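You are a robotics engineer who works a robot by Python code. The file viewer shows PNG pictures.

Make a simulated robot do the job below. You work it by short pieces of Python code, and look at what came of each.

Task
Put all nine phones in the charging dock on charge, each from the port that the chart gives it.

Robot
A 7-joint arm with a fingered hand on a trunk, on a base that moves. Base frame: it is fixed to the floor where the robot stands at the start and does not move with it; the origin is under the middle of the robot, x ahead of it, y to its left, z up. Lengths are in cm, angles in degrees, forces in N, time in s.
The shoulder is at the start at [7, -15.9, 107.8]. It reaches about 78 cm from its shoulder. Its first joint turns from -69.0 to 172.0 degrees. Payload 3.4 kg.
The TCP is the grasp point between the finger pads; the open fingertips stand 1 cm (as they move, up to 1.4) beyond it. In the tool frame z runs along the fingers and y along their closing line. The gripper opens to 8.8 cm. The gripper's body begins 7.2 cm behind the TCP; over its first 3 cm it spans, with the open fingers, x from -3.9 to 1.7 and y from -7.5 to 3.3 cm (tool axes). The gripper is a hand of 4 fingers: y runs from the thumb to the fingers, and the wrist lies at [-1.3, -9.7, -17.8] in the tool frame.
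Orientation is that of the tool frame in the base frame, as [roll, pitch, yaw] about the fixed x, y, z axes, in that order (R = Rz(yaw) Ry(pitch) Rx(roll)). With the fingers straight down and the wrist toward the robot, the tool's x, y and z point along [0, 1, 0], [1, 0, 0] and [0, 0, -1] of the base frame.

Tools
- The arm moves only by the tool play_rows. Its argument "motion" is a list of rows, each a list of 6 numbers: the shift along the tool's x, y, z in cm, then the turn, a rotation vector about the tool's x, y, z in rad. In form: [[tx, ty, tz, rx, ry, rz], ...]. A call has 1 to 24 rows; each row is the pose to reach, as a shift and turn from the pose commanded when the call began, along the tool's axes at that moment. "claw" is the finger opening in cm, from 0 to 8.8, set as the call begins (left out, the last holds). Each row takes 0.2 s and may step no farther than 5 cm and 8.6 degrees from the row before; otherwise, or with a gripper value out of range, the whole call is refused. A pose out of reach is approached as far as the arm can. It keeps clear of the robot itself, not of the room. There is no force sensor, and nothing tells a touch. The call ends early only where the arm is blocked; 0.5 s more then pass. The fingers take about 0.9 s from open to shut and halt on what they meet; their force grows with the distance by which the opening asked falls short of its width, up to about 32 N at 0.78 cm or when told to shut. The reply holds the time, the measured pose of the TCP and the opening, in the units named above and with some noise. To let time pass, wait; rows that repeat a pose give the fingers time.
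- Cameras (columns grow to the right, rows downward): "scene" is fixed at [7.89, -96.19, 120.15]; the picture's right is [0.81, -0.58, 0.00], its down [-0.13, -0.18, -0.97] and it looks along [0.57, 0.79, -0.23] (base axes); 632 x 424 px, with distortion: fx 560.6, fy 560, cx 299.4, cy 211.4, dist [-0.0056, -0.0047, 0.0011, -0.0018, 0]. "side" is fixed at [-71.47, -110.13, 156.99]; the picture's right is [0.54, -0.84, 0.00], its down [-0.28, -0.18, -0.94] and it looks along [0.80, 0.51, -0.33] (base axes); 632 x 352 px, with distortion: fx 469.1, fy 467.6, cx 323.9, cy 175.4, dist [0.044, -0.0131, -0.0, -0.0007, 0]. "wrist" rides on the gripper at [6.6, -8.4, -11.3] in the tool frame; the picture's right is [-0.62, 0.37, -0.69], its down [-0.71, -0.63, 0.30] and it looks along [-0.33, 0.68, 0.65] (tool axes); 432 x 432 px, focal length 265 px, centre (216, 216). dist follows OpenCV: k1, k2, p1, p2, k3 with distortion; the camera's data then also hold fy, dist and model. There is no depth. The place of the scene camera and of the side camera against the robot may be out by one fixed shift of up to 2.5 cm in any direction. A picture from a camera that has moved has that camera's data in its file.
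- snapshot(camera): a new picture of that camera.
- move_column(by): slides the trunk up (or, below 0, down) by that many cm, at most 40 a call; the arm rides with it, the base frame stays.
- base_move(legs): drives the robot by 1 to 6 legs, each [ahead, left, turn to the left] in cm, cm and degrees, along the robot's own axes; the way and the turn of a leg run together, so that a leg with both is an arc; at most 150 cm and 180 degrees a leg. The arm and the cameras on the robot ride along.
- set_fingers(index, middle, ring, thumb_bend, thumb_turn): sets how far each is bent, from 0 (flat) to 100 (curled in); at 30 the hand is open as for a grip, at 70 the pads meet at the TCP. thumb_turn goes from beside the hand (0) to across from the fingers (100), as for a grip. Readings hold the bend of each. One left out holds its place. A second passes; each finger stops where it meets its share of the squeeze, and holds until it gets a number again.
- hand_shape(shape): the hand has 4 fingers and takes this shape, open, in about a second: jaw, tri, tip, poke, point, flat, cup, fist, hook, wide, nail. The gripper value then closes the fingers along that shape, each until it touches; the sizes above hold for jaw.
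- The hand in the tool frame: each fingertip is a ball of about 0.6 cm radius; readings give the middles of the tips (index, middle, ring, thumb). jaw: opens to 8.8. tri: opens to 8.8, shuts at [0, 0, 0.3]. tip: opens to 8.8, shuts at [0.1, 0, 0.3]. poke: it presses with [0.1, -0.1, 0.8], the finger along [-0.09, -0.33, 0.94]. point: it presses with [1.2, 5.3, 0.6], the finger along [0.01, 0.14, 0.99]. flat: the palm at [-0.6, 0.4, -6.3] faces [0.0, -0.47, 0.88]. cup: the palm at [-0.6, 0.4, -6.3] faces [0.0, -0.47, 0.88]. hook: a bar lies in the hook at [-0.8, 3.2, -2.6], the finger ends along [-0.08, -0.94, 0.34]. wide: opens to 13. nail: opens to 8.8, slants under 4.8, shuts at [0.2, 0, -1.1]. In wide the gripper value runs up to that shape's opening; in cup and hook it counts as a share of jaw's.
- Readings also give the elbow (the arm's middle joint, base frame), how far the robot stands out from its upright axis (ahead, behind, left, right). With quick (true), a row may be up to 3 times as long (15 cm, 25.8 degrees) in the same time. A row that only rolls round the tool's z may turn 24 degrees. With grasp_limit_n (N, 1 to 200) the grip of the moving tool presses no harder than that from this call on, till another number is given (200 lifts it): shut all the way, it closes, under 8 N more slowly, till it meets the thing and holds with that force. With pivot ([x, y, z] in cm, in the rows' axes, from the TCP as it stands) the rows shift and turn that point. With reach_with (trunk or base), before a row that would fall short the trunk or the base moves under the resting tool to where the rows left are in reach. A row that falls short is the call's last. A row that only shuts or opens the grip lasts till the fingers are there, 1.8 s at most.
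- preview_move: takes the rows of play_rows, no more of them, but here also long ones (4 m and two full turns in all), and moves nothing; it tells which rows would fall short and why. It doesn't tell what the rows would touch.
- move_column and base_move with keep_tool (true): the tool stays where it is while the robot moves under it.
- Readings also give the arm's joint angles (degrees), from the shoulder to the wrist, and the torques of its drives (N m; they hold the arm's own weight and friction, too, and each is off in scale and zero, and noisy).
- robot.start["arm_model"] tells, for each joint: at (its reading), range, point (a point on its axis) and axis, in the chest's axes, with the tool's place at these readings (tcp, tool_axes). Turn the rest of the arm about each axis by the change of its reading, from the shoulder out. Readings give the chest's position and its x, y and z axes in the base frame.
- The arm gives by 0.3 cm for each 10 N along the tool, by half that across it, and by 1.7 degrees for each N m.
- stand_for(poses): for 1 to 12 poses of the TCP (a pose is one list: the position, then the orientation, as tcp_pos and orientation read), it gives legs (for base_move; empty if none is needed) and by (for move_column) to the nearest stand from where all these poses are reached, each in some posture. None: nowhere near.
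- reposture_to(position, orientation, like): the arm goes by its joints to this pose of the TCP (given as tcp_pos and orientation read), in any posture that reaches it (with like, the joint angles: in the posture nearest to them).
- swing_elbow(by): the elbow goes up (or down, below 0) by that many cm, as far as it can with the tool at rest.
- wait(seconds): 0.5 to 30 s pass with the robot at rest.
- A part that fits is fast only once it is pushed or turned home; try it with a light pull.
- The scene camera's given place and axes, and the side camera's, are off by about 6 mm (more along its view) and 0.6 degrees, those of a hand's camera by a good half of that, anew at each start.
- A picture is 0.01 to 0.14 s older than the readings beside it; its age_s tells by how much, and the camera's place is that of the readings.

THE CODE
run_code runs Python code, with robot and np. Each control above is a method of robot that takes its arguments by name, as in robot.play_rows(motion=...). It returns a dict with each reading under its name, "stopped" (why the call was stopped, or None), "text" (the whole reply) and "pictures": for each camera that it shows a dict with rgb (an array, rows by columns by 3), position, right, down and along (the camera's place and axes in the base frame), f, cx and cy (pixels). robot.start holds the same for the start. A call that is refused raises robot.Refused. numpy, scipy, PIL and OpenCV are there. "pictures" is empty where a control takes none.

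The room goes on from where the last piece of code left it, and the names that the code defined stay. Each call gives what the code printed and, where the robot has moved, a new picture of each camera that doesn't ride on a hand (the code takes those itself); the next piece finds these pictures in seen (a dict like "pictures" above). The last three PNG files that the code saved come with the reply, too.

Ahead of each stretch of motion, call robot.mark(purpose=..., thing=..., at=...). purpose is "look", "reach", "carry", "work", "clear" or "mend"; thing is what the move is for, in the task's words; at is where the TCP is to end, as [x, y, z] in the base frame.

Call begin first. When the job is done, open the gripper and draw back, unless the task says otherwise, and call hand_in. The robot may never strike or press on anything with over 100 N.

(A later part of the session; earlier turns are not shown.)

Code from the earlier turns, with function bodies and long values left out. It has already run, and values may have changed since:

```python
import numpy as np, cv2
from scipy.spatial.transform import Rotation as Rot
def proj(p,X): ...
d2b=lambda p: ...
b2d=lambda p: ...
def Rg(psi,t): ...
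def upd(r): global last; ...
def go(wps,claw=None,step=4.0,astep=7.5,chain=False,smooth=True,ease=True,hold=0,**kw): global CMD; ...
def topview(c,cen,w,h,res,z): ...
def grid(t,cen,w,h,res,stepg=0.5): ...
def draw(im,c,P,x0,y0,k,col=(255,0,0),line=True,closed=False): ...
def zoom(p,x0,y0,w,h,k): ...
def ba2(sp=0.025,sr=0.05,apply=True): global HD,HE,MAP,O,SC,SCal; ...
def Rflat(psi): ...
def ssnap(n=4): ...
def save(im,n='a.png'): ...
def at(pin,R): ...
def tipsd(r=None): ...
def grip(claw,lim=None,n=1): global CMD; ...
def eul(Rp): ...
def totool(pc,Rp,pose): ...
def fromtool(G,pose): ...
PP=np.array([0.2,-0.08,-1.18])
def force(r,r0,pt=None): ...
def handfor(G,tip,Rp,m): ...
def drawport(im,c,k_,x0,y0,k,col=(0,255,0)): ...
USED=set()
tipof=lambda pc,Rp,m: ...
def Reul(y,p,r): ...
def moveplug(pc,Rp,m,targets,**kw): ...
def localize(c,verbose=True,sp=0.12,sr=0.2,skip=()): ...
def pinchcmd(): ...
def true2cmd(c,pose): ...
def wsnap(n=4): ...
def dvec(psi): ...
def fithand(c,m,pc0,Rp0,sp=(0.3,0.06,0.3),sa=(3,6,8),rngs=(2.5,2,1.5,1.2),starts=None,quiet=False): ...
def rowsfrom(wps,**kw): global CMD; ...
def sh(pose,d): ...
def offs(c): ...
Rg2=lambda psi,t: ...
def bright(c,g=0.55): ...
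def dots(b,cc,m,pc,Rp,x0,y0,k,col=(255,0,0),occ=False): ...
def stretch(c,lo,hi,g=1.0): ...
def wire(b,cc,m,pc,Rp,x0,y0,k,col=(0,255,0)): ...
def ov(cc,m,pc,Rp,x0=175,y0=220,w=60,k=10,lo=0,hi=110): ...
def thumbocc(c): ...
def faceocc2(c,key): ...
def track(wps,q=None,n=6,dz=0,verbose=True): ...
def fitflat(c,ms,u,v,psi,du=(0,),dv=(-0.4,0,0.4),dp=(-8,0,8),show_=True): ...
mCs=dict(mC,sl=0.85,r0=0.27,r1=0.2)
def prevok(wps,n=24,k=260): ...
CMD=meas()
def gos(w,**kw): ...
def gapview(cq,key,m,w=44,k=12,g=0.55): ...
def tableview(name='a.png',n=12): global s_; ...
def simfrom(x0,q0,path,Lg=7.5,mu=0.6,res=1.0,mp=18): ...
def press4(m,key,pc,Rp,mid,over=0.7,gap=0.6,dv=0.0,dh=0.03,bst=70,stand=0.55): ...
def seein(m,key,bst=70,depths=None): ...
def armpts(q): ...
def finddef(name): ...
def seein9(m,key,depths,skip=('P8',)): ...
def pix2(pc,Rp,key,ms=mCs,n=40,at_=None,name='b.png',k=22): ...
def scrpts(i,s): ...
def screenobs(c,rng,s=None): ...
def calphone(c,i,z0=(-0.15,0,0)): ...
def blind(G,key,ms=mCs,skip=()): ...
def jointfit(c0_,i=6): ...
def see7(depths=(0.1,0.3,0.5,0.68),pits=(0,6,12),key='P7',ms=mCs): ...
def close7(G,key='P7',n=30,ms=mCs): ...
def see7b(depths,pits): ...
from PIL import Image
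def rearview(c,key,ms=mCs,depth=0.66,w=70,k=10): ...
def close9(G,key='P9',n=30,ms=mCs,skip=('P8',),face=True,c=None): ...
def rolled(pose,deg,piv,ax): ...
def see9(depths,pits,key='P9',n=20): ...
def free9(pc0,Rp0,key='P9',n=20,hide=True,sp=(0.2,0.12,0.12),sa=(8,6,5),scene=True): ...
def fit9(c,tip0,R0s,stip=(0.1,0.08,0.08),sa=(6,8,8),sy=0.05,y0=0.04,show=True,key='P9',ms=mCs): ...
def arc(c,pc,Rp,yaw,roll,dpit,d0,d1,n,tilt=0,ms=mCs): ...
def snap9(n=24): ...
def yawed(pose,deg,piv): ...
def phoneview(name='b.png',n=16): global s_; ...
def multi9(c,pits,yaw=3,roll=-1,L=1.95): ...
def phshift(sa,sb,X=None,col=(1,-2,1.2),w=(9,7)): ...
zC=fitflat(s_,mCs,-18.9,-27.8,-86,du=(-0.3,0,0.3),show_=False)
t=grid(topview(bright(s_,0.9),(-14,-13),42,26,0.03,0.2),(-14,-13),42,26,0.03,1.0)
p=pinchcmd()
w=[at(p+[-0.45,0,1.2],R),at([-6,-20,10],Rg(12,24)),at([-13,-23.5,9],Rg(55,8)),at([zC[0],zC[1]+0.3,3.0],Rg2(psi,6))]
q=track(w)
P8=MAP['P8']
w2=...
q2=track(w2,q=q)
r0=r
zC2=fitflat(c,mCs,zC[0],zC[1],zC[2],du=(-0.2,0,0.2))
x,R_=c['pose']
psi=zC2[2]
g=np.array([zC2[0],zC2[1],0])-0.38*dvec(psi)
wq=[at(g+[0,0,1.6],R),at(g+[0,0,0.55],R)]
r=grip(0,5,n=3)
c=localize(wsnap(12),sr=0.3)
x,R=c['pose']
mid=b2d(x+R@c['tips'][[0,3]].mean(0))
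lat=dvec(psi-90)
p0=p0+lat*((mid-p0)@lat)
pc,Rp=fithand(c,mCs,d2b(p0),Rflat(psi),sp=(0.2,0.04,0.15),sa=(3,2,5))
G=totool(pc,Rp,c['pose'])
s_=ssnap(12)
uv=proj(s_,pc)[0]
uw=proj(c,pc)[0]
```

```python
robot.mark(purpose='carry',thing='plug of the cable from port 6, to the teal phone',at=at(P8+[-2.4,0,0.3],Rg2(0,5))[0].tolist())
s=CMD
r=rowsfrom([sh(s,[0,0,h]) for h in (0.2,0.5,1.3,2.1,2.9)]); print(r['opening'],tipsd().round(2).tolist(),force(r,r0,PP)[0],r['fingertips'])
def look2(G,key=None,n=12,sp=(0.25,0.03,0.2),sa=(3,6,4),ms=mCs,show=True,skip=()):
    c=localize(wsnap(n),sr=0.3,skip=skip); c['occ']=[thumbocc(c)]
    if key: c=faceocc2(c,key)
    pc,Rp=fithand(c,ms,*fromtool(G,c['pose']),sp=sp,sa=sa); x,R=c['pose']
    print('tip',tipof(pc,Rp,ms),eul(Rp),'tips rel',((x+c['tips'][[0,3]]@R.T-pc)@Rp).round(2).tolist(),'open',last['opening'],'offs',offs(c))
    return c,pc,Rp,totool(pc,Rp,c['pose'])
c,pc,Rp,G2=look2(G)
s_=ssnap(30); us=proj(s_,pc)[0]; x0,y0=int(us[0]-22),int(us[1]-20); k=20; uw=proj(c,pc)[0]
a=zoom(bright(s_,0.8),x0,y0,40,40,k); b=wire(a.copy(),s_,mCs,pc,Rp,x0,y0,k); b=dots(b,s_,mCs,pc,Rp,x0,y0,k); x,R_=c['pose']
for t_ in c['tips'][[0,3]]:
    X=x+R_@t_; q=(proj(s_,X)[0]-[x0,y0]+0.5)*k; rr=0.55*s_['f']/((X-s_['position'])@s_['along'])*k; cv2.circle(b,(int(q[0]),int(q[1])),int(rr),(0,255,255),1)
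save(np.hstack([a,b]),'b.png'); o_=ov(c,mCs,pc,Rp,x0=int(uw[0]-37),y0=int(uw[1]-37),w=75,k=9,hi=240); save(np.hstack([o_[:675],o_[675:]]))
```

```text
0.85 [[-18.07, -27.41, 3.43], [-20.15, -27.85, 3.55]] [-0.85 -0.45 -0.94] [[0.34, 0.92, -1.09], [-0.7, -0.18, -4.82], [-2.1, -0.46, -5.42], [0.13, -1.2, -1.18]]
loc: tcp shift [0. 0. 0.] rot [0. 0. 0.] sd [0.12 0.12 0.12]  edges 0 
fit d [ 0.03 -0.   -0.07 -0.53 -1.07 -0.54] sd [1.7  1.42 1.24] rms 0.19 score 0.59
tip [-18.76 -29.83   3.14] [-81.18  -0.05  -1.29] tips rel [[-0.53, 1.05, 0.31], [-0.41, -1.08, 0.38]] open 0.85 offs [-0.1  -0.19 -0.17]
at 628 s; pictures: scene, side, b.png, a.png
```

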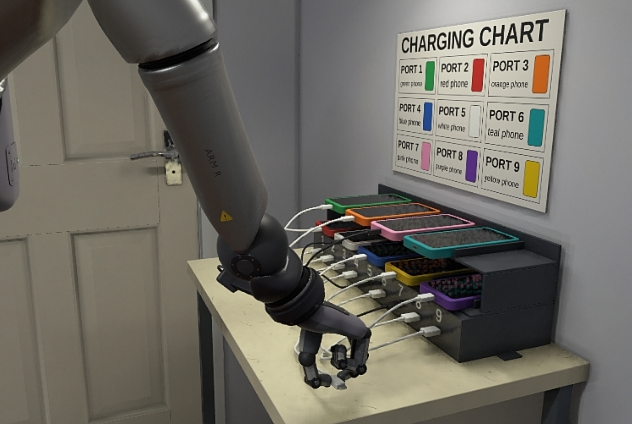

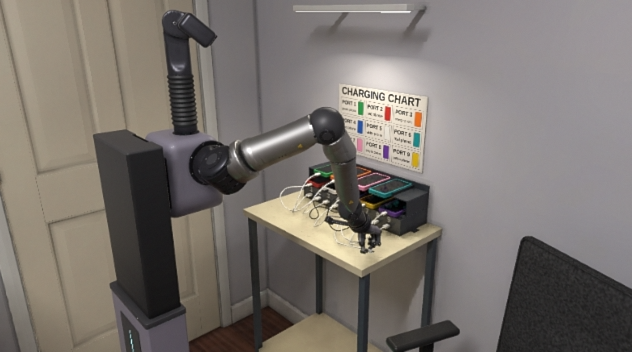

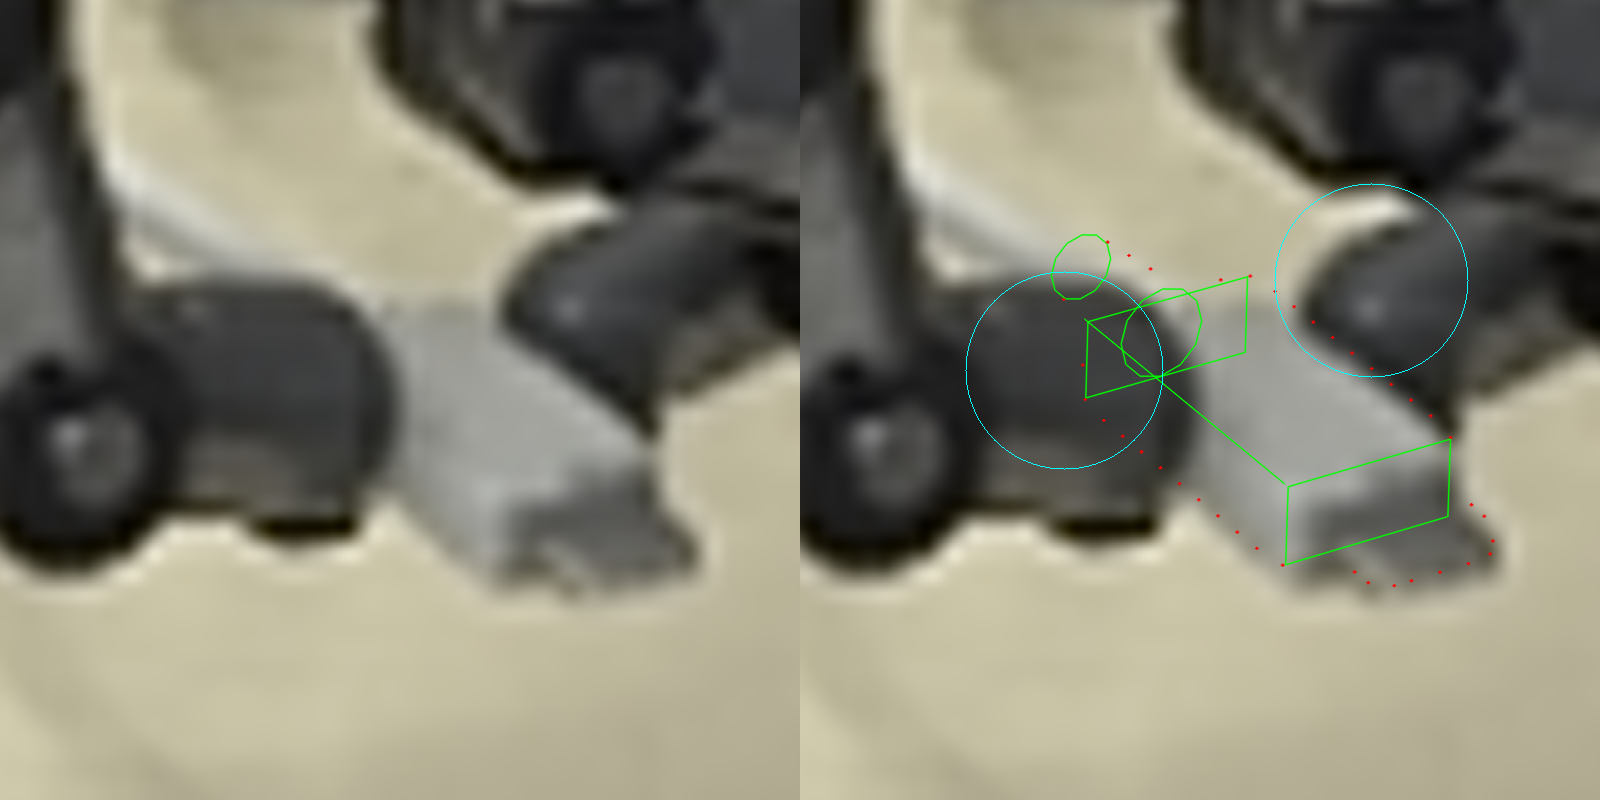

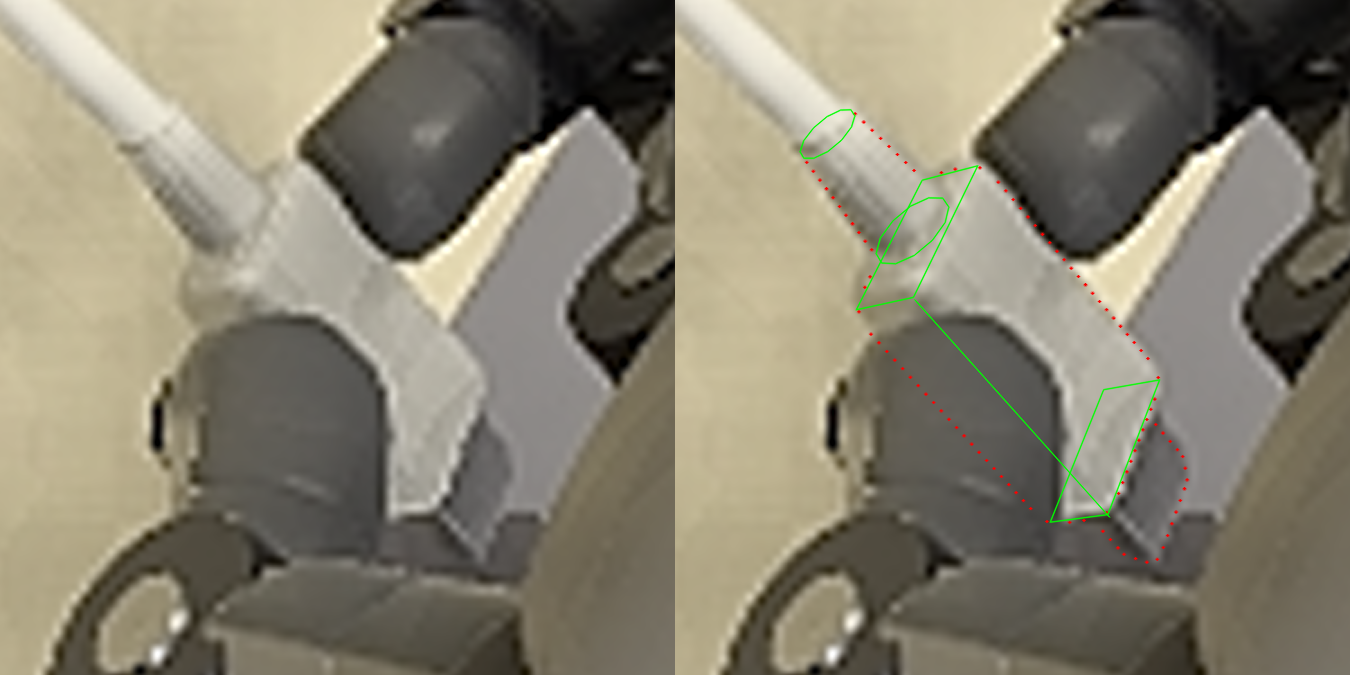

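```python
cam_t=(c['position']-c['pose'][0])@c['pose'][1]; los=cam_t-G2[0]; los/=np.linalg.norm(los); G=(G2[0]+0.07*los,G2[1]); P=MAP['P8']
fin=handfor(G,P+[-1.4,0,0.05],Reul(0,2,0),mCs)
w=[handfor(G,[-16.5,-25.5,8.5],Reul(-62,0,-1),mCs),handfor(G,[-10.5,-18.3,12.8],Reul(-27,1,0),mCs),handfor(G,P+[-4,0,0.15],Reul(-2,2,0),mCs),fin]
print(prevok(w)); q=track(w); print(armpts(q))
print(prevok(w+[sh(fin,[2.9,0,0])],k=700)); print(last['chest'] if 'chest' in last else [k for k in last if k!='pictures'])
```

```text
(13, 'every row is in reach')
[-17.2 -23.8   7.7] [142  42  -3 114 -22   4 -44] err 0.00 worst 0.00 margin 28
[-12.1 -17.3  12. ] [122  56  38  96 -44 -32 -57] err 0.00 worst 0.00 margin 48
[ -6.4 -14.2  12.1] [100  42  62  66 -35 -58 -86] err 0.00 worst 0.00 margin 57
[ -3.8 -14.3  12. ] [ 97  34  62  51 -30 -64 -93] err 0.00 worst 0.00 margin 49
([[-57.8, -13.0, 34.2], [-33.6, -27.2, 35.9], [-5.1, -24.1, 29.5]], array([ -3.8, -14.1,  11.9]))
(13, 'every row is in reach')
['stopped', 'text', 't', 'tcp_pos', 'orientation', 'opening', 'shape', 'bend', 'fingertips', 'joint angles', 'joint torques', 'elbow', "joints allow a turn about the tool's z of", 'trunk travel left (down, up)', 'robot x, y, heading', 'stands out', 'chest position', 'chest axes']
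at 628 s; pictures: scene, side
```

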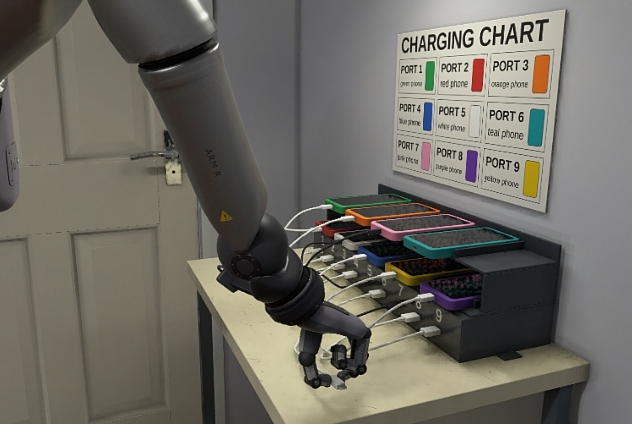

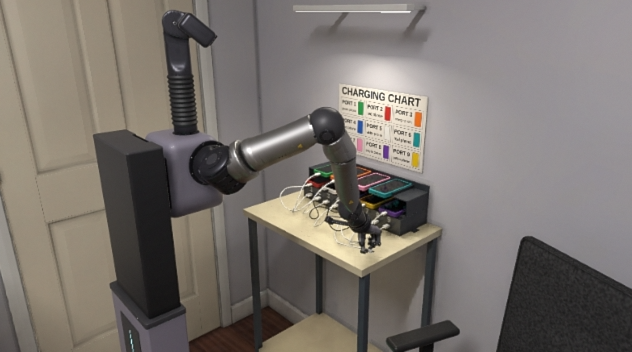

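```python
r=gos(w,step=2.4,astep=5); r0=r
c,pc,Rp,G2=look2(G,'P8')
def show8(c,pc,Rp,key='P8',n=30):
    uw=proj(c,pc+Rp[:,0]*0.9)[0]; x0,y0=int(uw[0]-42),int(uw[1]-42); o_=ov(c,mCs,pc,Rp,x0=x0,y0=y0,w=84,k=8,hi=240); drawport(o_[672:],c,key,x0,y0,8,(0,255,255)); save(np.hstack([o_[:672],o_[672:]]))
    return pix2(pc,Rp,key,n=n,at_=(MAP[key]+tipof(pc,Rp,mCs))/2-[0.3,0,0],k=22)
s2=show8(c,pc,Rp)
```

```text
rows 17 t 632.4 tcp [ -3.57 -14.28  12.19] err [ 0.27 -0.02  0.15] ang 0.06 open 0.84 q [102, 31, 48, 50, -16, -63, -98]
loc: tcp shift [-0.13  0.09 -0.2 ] rot [-0.29 -0.02 -0.12] sd [0.09 0.09 0.09] {'n8': 0.3, 'T1': 0.1} edges 13 0.10
fit d [-0.09  0.   -0.02  0.1  -3.63 -2.58] sd [1.7  0.93 0.87] rms 0.32 score 0.54
tip [ -1.97 -14.44  12.94] [-2.42  5.45  0.51] tips rel [[-0.43, 1.07, 0.31], [-0.34, -1.04, 0.32]] open 0.84 offs [-0.15 -0.07  0.05]
at 632 s; pictures: scene, side, a.png, b.png
```

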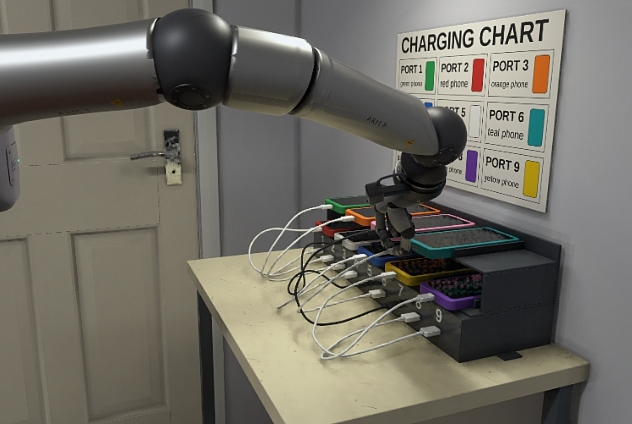

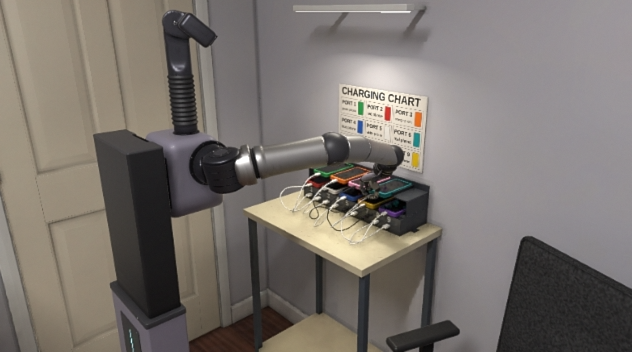

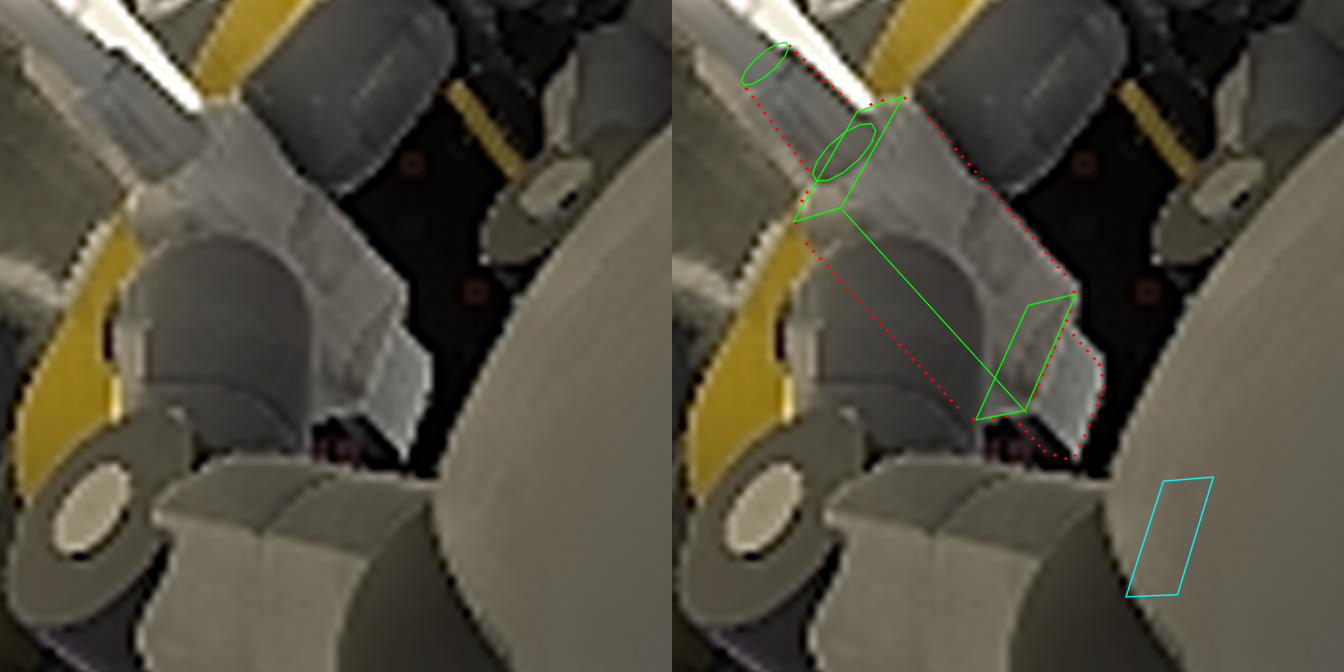

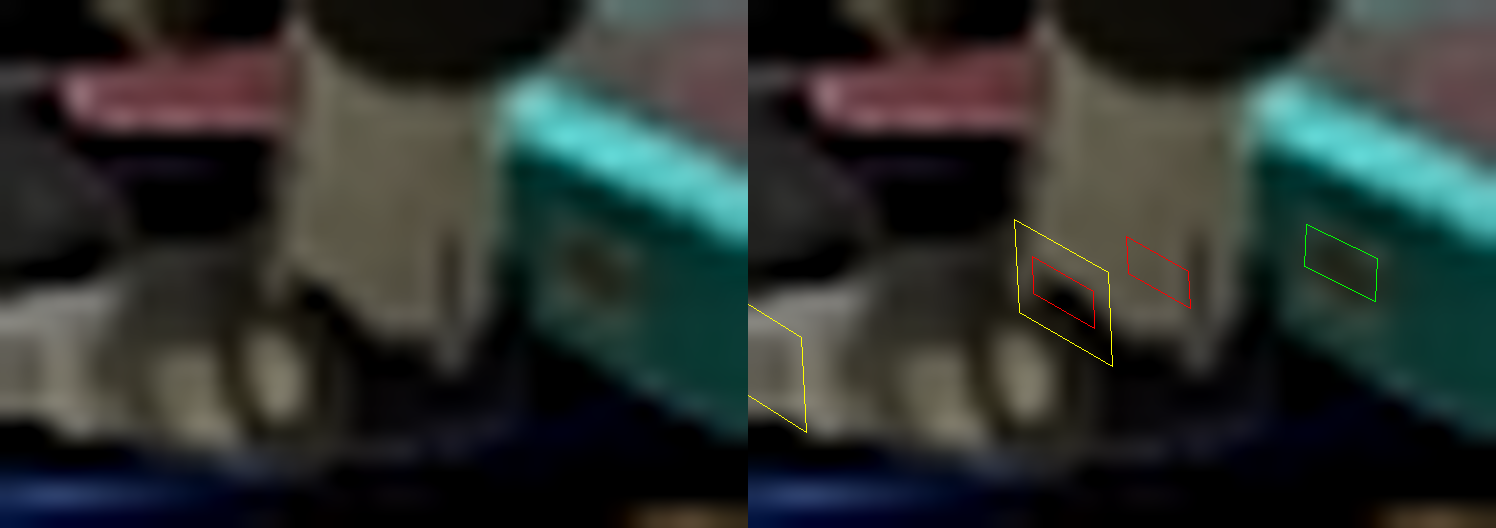

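```python
def scene8(pc,Rp,n=40,name='b.png',k=18):
    s2=ssnap(n); us=proj(s2,d2b(P+[-2.2,0,0]))[0]; x0,y0=int(us[0]-26),int(us[1]-14)
    a=zoom(stretch(s2,10,170,0.8),x0,y0,46,30,k); b=dots(a.copy(),s2,mCs,pc,Rp,x0,y0,k); b=wire(b,s2,mCs,pc,Rp,x0,y0,k); drawport(b,s2,'P8',x0,y0,k,(0,255,255)); save(np.hstack([a,b]),name); return s2
s2=scene8(pc,Rp)
save(np.array(Image.fromarray(c['rgb']).resize((864,864),Image.LANCZOS)),'c.png')
```

```text
at 632 s; pictures: b.png, c.png
```

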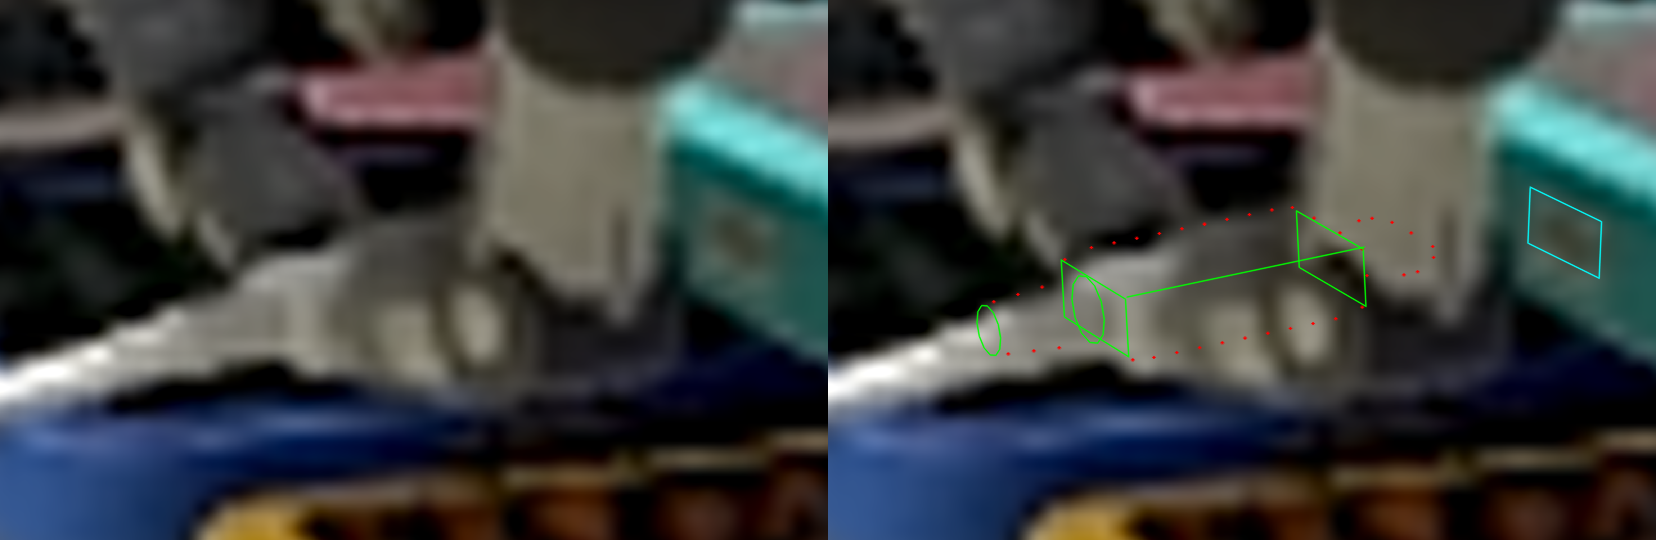

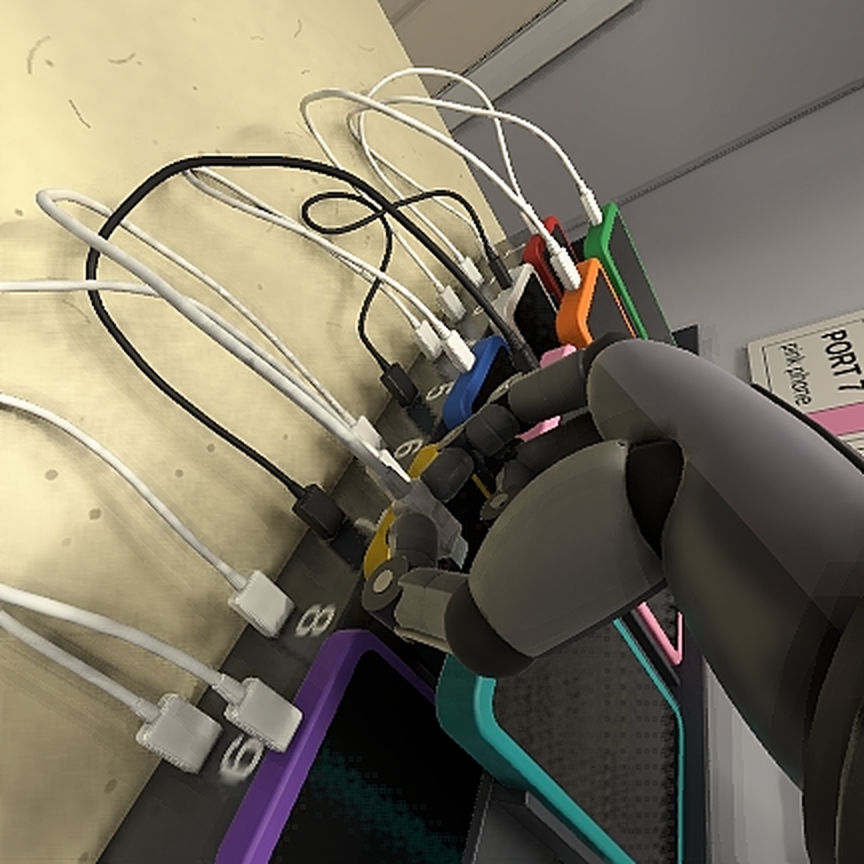

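```python
G=G2
r=moveplug(pc,Rp,mCs,[(P+[-0.36,0,0.03],Reul(0,4.5,0))],step=0.4,astep=2,hold=1); r0=r
c,pc,Rp,G2=look2(G,'P8',n=30,skip=('P8',))
def near8(c,pc,Rp,key='P8'):
    uw=proj(c,d2b(MAP[key]+[-0.5,0,0]))[0]; x0,y0=int(uw[0]-24),int(uw[1]-24); k=16; a=zoom(stretch(c,5,150,0.75),x0,y0,46,46,k); b=dots(a.copy(),c,mCs,pc,Rp,x0,y0,k); drawport(b,c,key,x0,y0,k,(0,255,255))
    tp=tipof(pc,Rp,mCs); draw(b,c,d2b(np.array([tp,[MAP[key][0],tp[1],tp[2]]])),x0,y0,k,(255,0,255)); save(np.hstack([a,b]))
near8(c,pc,Rp); s2=scene8(pc,Rp)
```

```text
rows 4 t 633.3 tcp [ -2.61 -14.27  12.15] err [0.26 0.08 0.14] ang 0.38 open 0.84 q [99, 27, 49, 40, -15, -69, -101]
loc: tcp shift [-0.14 -0.01 -0.15] rot [-0.19 -0.05 -0.08] sd [0.08 0.08 0.07] {'n7': 0.3, 'n8': 0.3, 'T1': 0.1} edges 12 0.10
fit d [ 0.01 -0.   -0.02 -0.17 -0.7  -0.33] sd [1.64 0.93 0.85] rms 0.27 score 0.60
tip [ -0.99 -14.47  12.93] [-0.82  5.34 -0.17] tips rel [[-0.44, 1.07, 0.34], [-0.34, -1.04, 0.34]] open 0.84 offs [-0.12 -0.08  0.01]
at 633 s; pictures: scene, side, a.png, b.png
```

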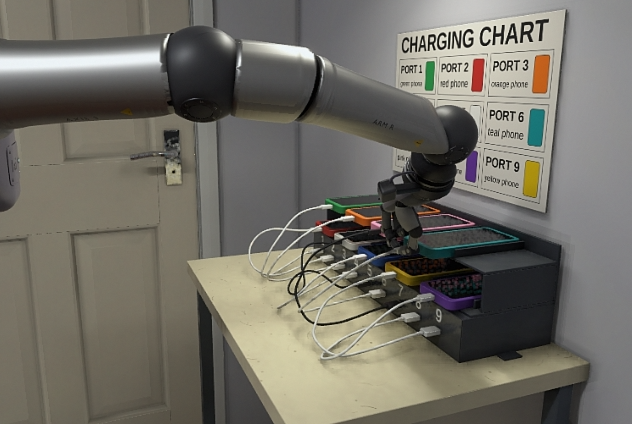

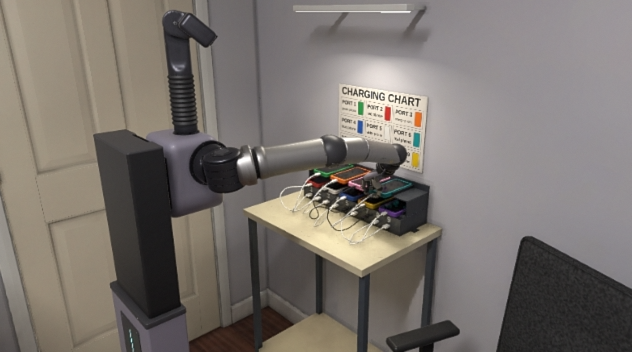

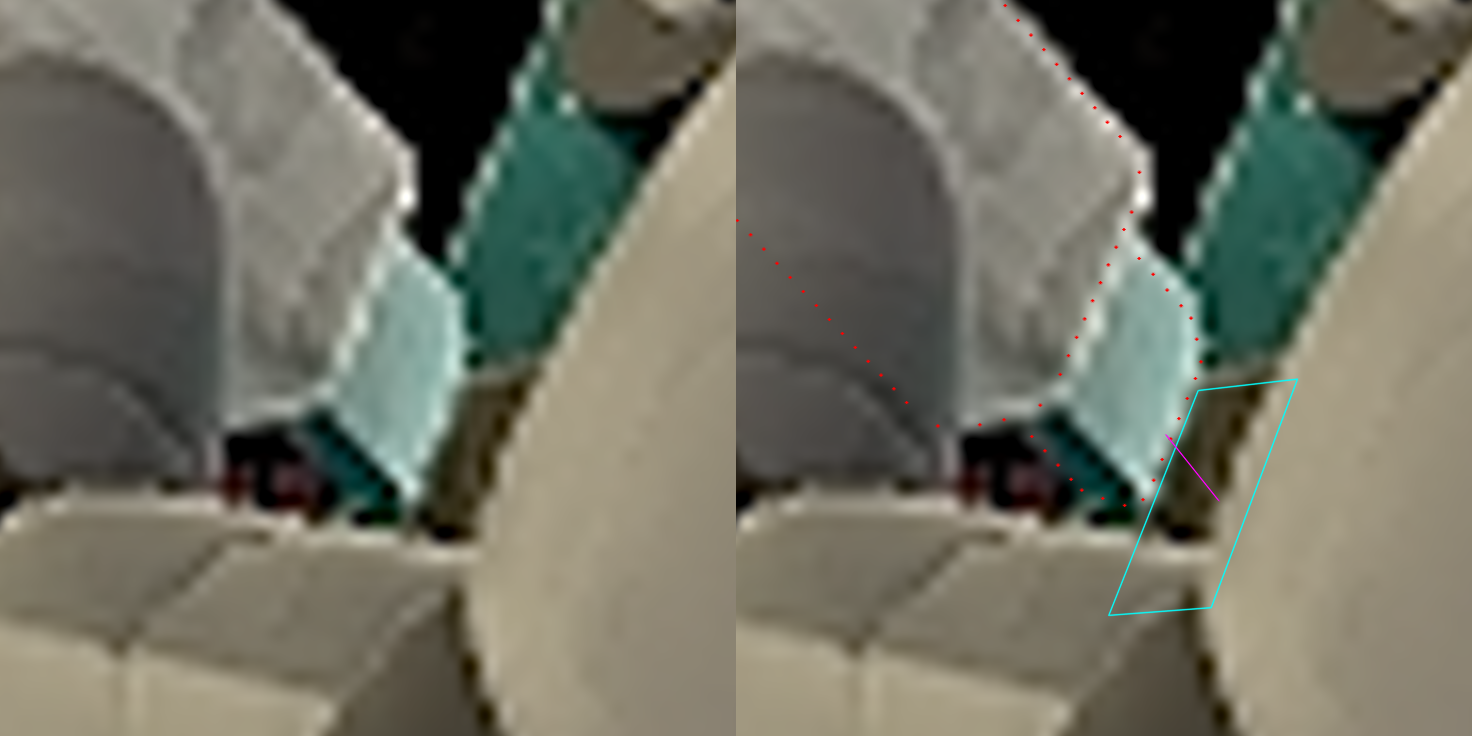

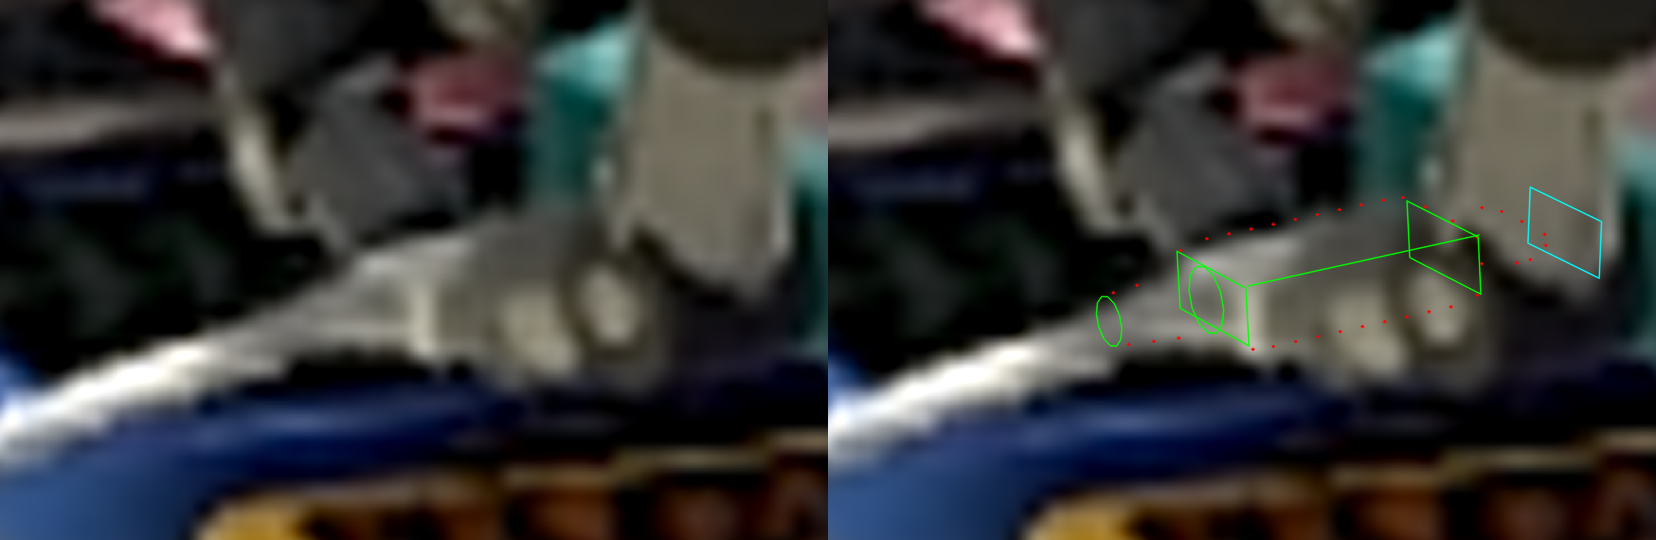

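```python
G=G2; s=CMD
robot.mark(purpose='work',thing='plug of the cable from port 6 into the teal phone',at=at(P+[-1.9,0,0.3],CMD[1])[0].tolist())
r=rowsfrom([sh(s,[0.18,0.04,-0.04]),sh(s,[0.38,0.04,-0.04]),sh(s,[0.58,0.04,-0.04]),sh(s,[0.58,0.04,-0.04])]); print(force(r,r0,PP)[0],r['opening'])
c,pc,Rp,G2=look2(G,'P8',n=30,skip=('P8',)); near8(c,pc,Rp); s3=scene8(pc,Rp)
XP8=d2b(P+[0.7,-3.4,0]); phshift(s2,s3,X=XP8,col=(-2,1.2,1.0),w=(6,7))
```

```text
[-2.72  0.46 -0.55] 0.84
loc: tcp shift [-0.25  0.07 -0.06] rot [-0.34  0.08 -0.16] sd [0.09 0.12 0.08] {'n7': 0.5, 'n8': 0.3, 'T1': 0.1} edges 11 0.03
fit d [-0.06  0.    0.04 -2.44 -1.95 -0.72] sd [1.7  1.38 1.2 ] rms 0.38 score 0.58
tip [ -0.57 -14.5   13.02] [-1.29  7.31 -2.53] tips rel [[-0.38, 1.05, 0.36], [-0.25, -1.06, 0.26]] open 0.84 offs [-0.04 -0.01 -0.03]
px [0.74 0.32 0.98] phone du,dh [ 0.12 -0.06]
at 634 s; pictures: scene, side, a.png, b.png
```

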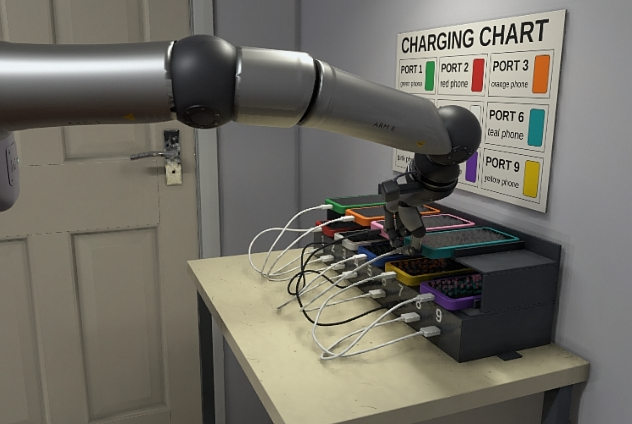

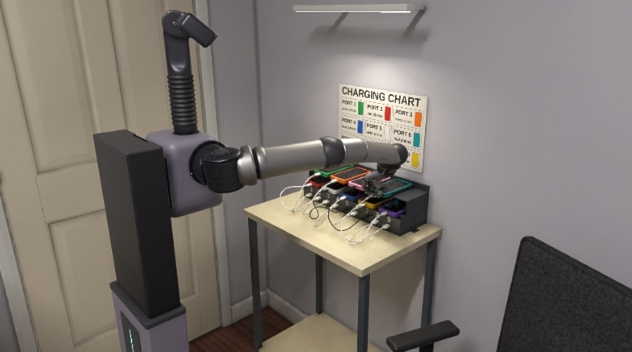

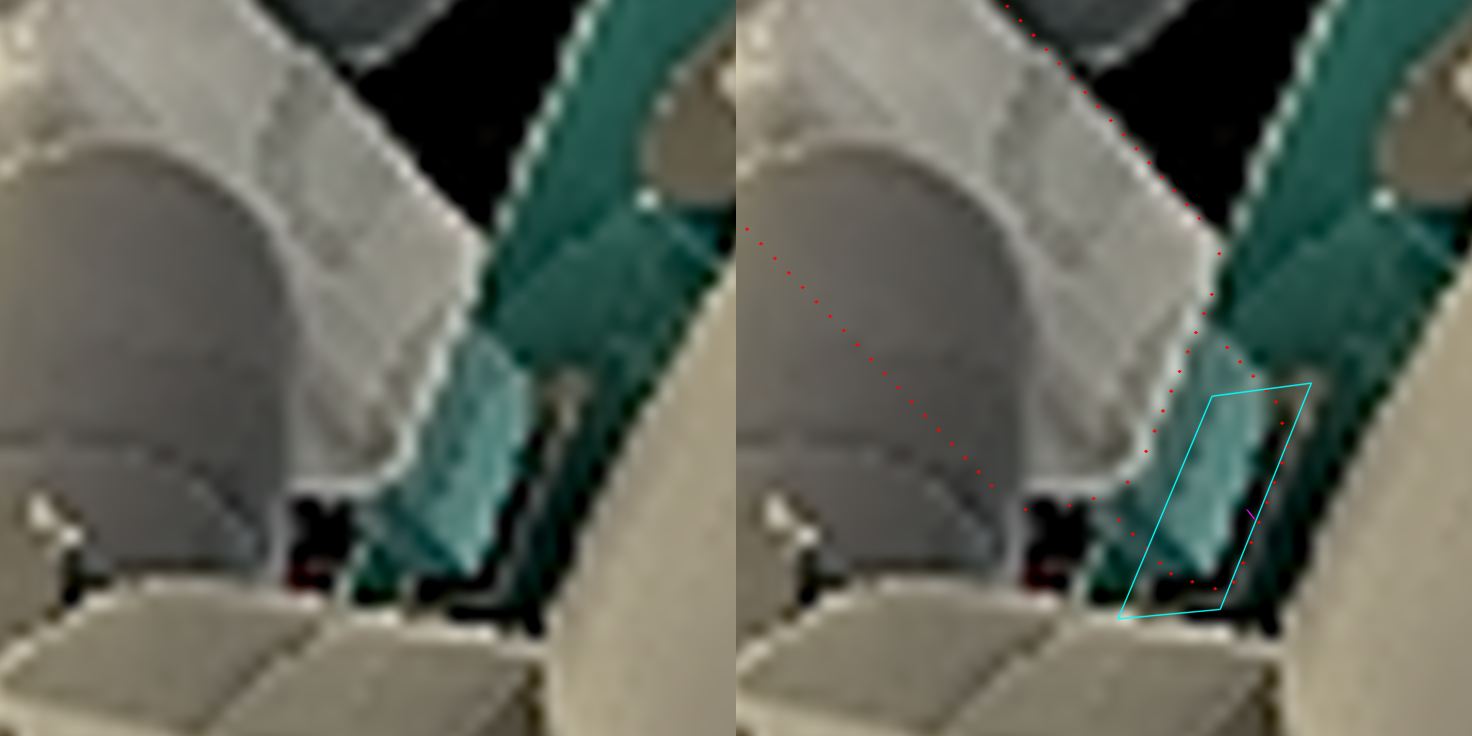

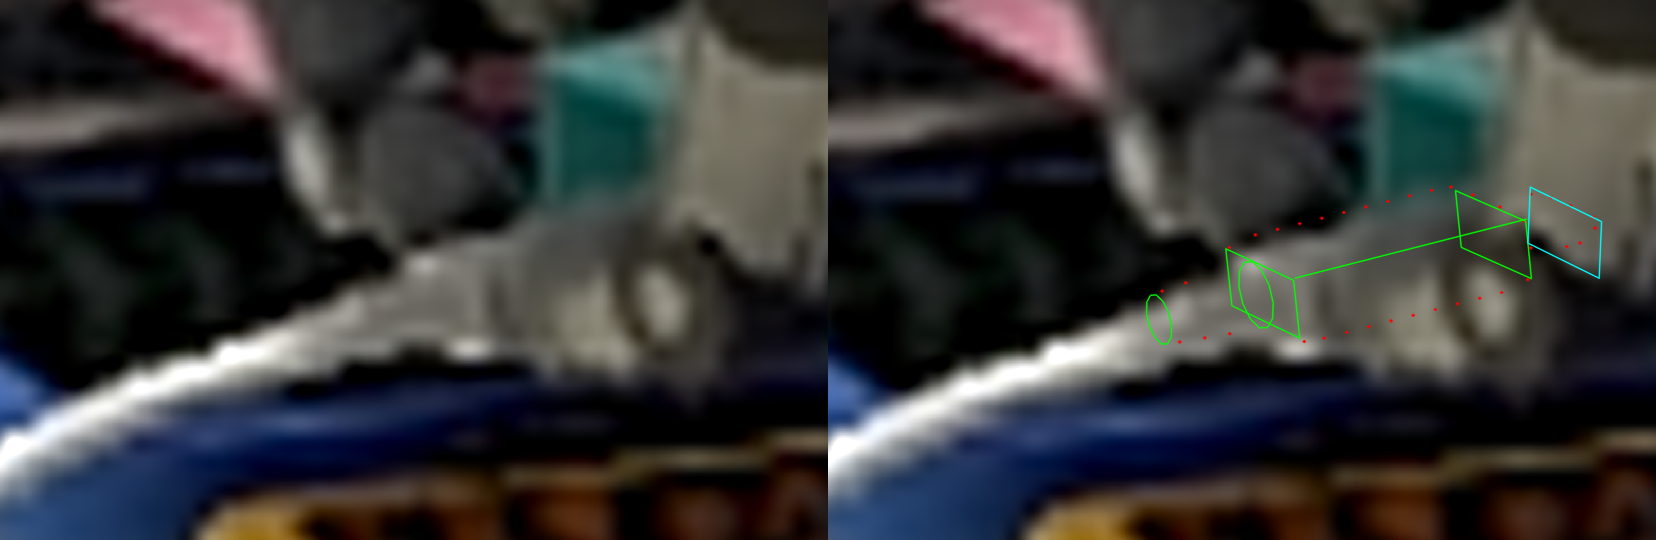

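```python
s=CMD; print(prevok([sh(s,[1.3,0,0.1])]))
rowsfrom([sh(s,[0.0,0,0.05]),sh(s,[0.02,0,0.1])])
r=rowsfrom([CMD]*2,claw=0,grasp_limit_n=22); print(force(r,r0,PP)[0],r['opening'],r['fingertips'])
s=CMD; r=rowsfrom([sh(s,[0.13,0,0]),sh(s,[0.26,0,0]),sh(s,[0.26,0,0])]); print(force(r,r0,PP)[0],r['opening'],r['joint angles'])
c,pc,Rp,G2=look2(G2,'P8',n=30,skip=('P8',)); near8(c,pc,Rp); s3=scene8(pc,Rp)
phshift(s2,s3,X=XP8,col=(-2,1.2,1.0),w=(6,7))
```

```text
(1, 'every row is in reach')
[-3.53  0.89 -0.89] 0.67 [[0.3, 0.79, -1.07], [-0.71, -0.18, -4.91], [-2.09, -0.46, -5.56], [0.21, -1.29, -1.14]]
[-7.03  1.81 -0.92] 0.67 [96.3, 23.5, 49.5, 32.8, -14.5, -72.8, -101.6]
loc: tcp shift [-0.09  0.01 -0.09] rot [-0.08  0.13  0.01] sd [0.08 0.08 0.08] {'n8': 0.2, 'T1': 0.1} edges 11 0.08
fit d [-0.01 -0.   -0.08 -0.5   1.52 -3.37] sd [1.75 1.42 1.32] rms 0.38 score 0.52
tip [ -0.43 -14.53  12.98] [-4.81  5.95 -2.87] tips rel [[-0.39, 0.9, 0.41], [-0.22, -1.16, 0.34]] open 0.67 offs [ 0.1 -0.1 -0. ]
px [0.48 0.59 0.93] phone du,dh [ 0.08 -0.09]
at 637 s; pictures: scene, side, a.png, b.png
```

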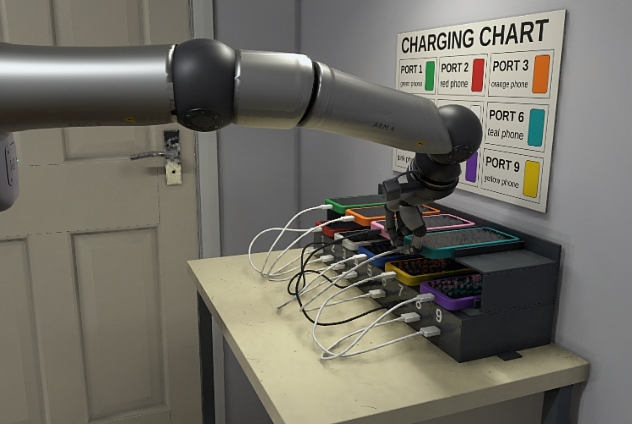

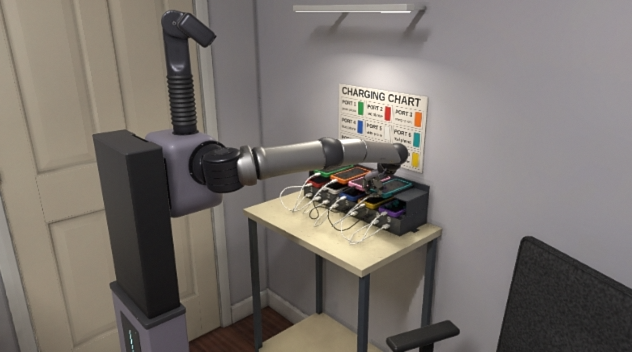

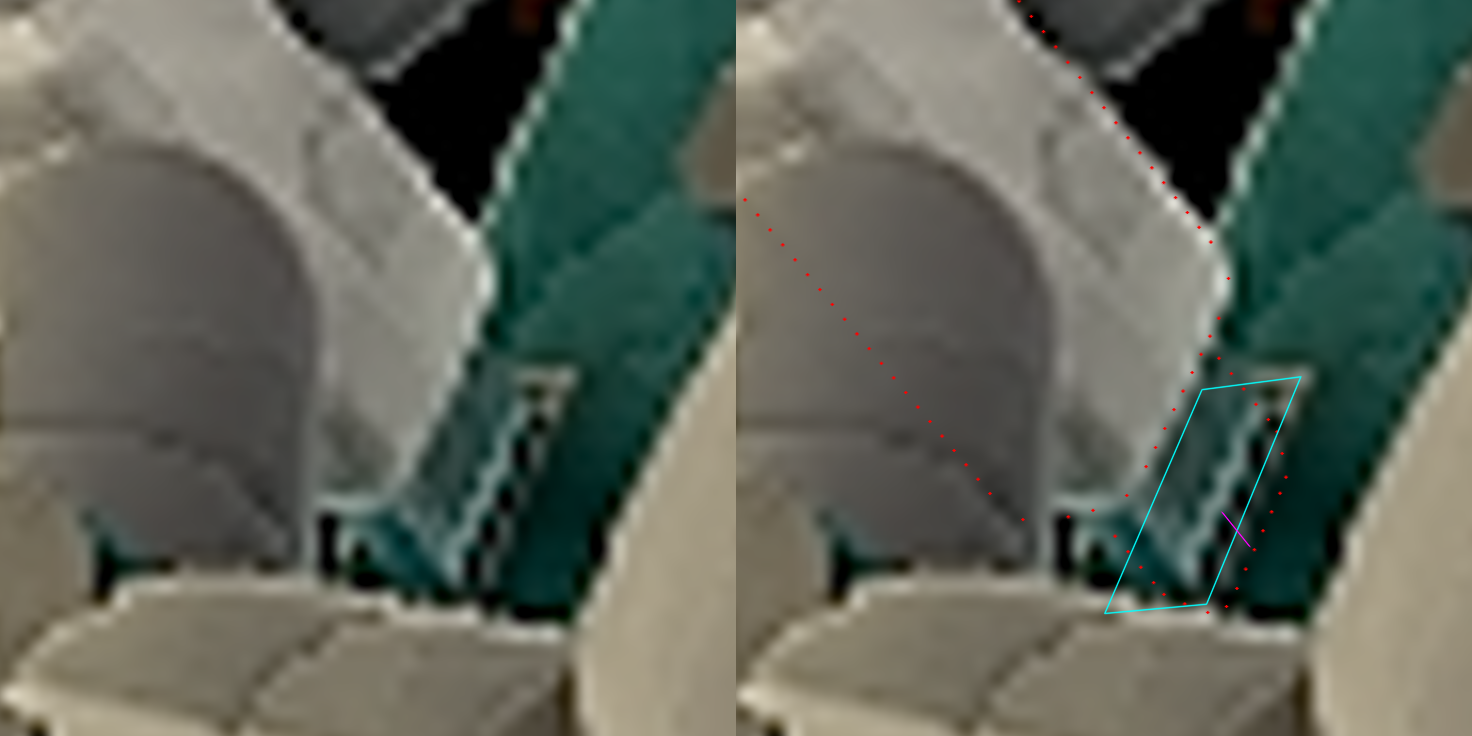

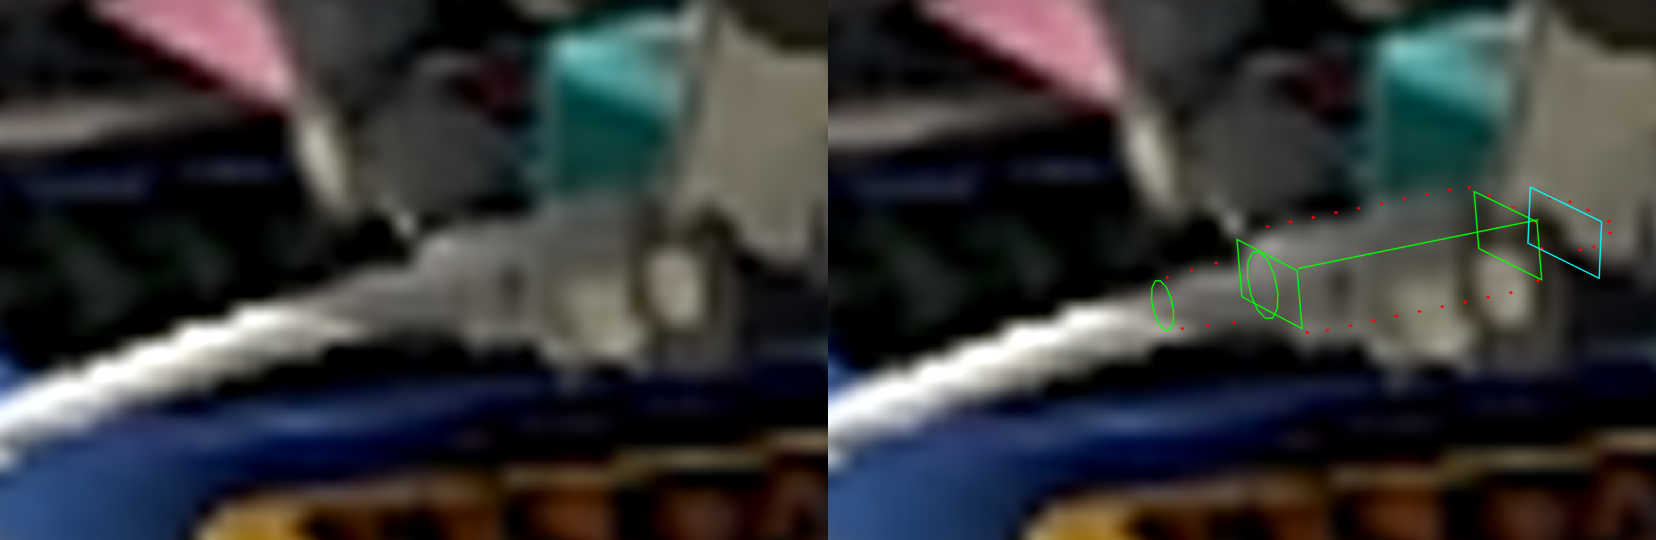

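```python
p=pinchcmd(); R=CMD[1]; R2=Rot.from_euler('z',3,degrees=True).as_matrix()@R
w=[at(p+[0.12,-0.12,0.03],R2),at(p+[0.5,-0.15,0.08],R2)]; print(prevok(w+[at(p+[1.0,-0.15,0.08],R2)]))
r=go(w,step=0.13,astep=1.5,hold=1,ease=False,chain=True); print('F',force(r,r0,PP)[0],r['opening'],r['fingertips'])
Gq=(G2[0],G2[1]); c,pc,Rp,G2=look2(Gq,'P8',n=30,skip=('P8',)); near8(c,pc,Rp); s3=scene8(pc,Rp)
```

```text
(1, 'would fall short: row 1 (row 1: the arm is stretched; short by 0.5 cm and 1.0 degrees; no clear posture reaches the last pose from here; it does with the base 10.0 cm ahead and 0.0 to the left; it does with the tool turned by [-6.0, -29.0, 0.0] degrees about t')
rows 7 t 638.4 tcp [ -1.71 -14.26  12.3 ] err [-0.2   0.19  0.15] ang 0.25 open 0.68 q [89, 15, 52, 11, -14, -85, -107]
F [-9.66  2.2   0.45] 0.68 [[0.3, 0.79, -1.07], [-0.71, -0.18, -4.91], [-2.09, -0.46, -5.56], [0.55, -1.23, -1.05]]
loc: tcp shift [-0.08  0.01 -0.09] rot [-0.06  0.2   0.04] sd [0.07 0.07 0.08] {'n8': 0.1, 'n9': 0.3, 'T1': 0.1} edges 11 0.09
fit d [-0.23  0.    0.03 -1.82  5.12 -1.69] sd [1.66 1.2  1.24] rms 0.37 score 0.61
tip [ -0.33 -14.52  12.96] [-3.59  0.92 -4.45] tips rel [[-0.22, 0.88, 0.39], [-0.23, -1.15, 0.16]] open 0.68 offs [ 0.28 -0.2  -0.06]
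at 638 s; pictures: scene, side, a.png, b.png
```

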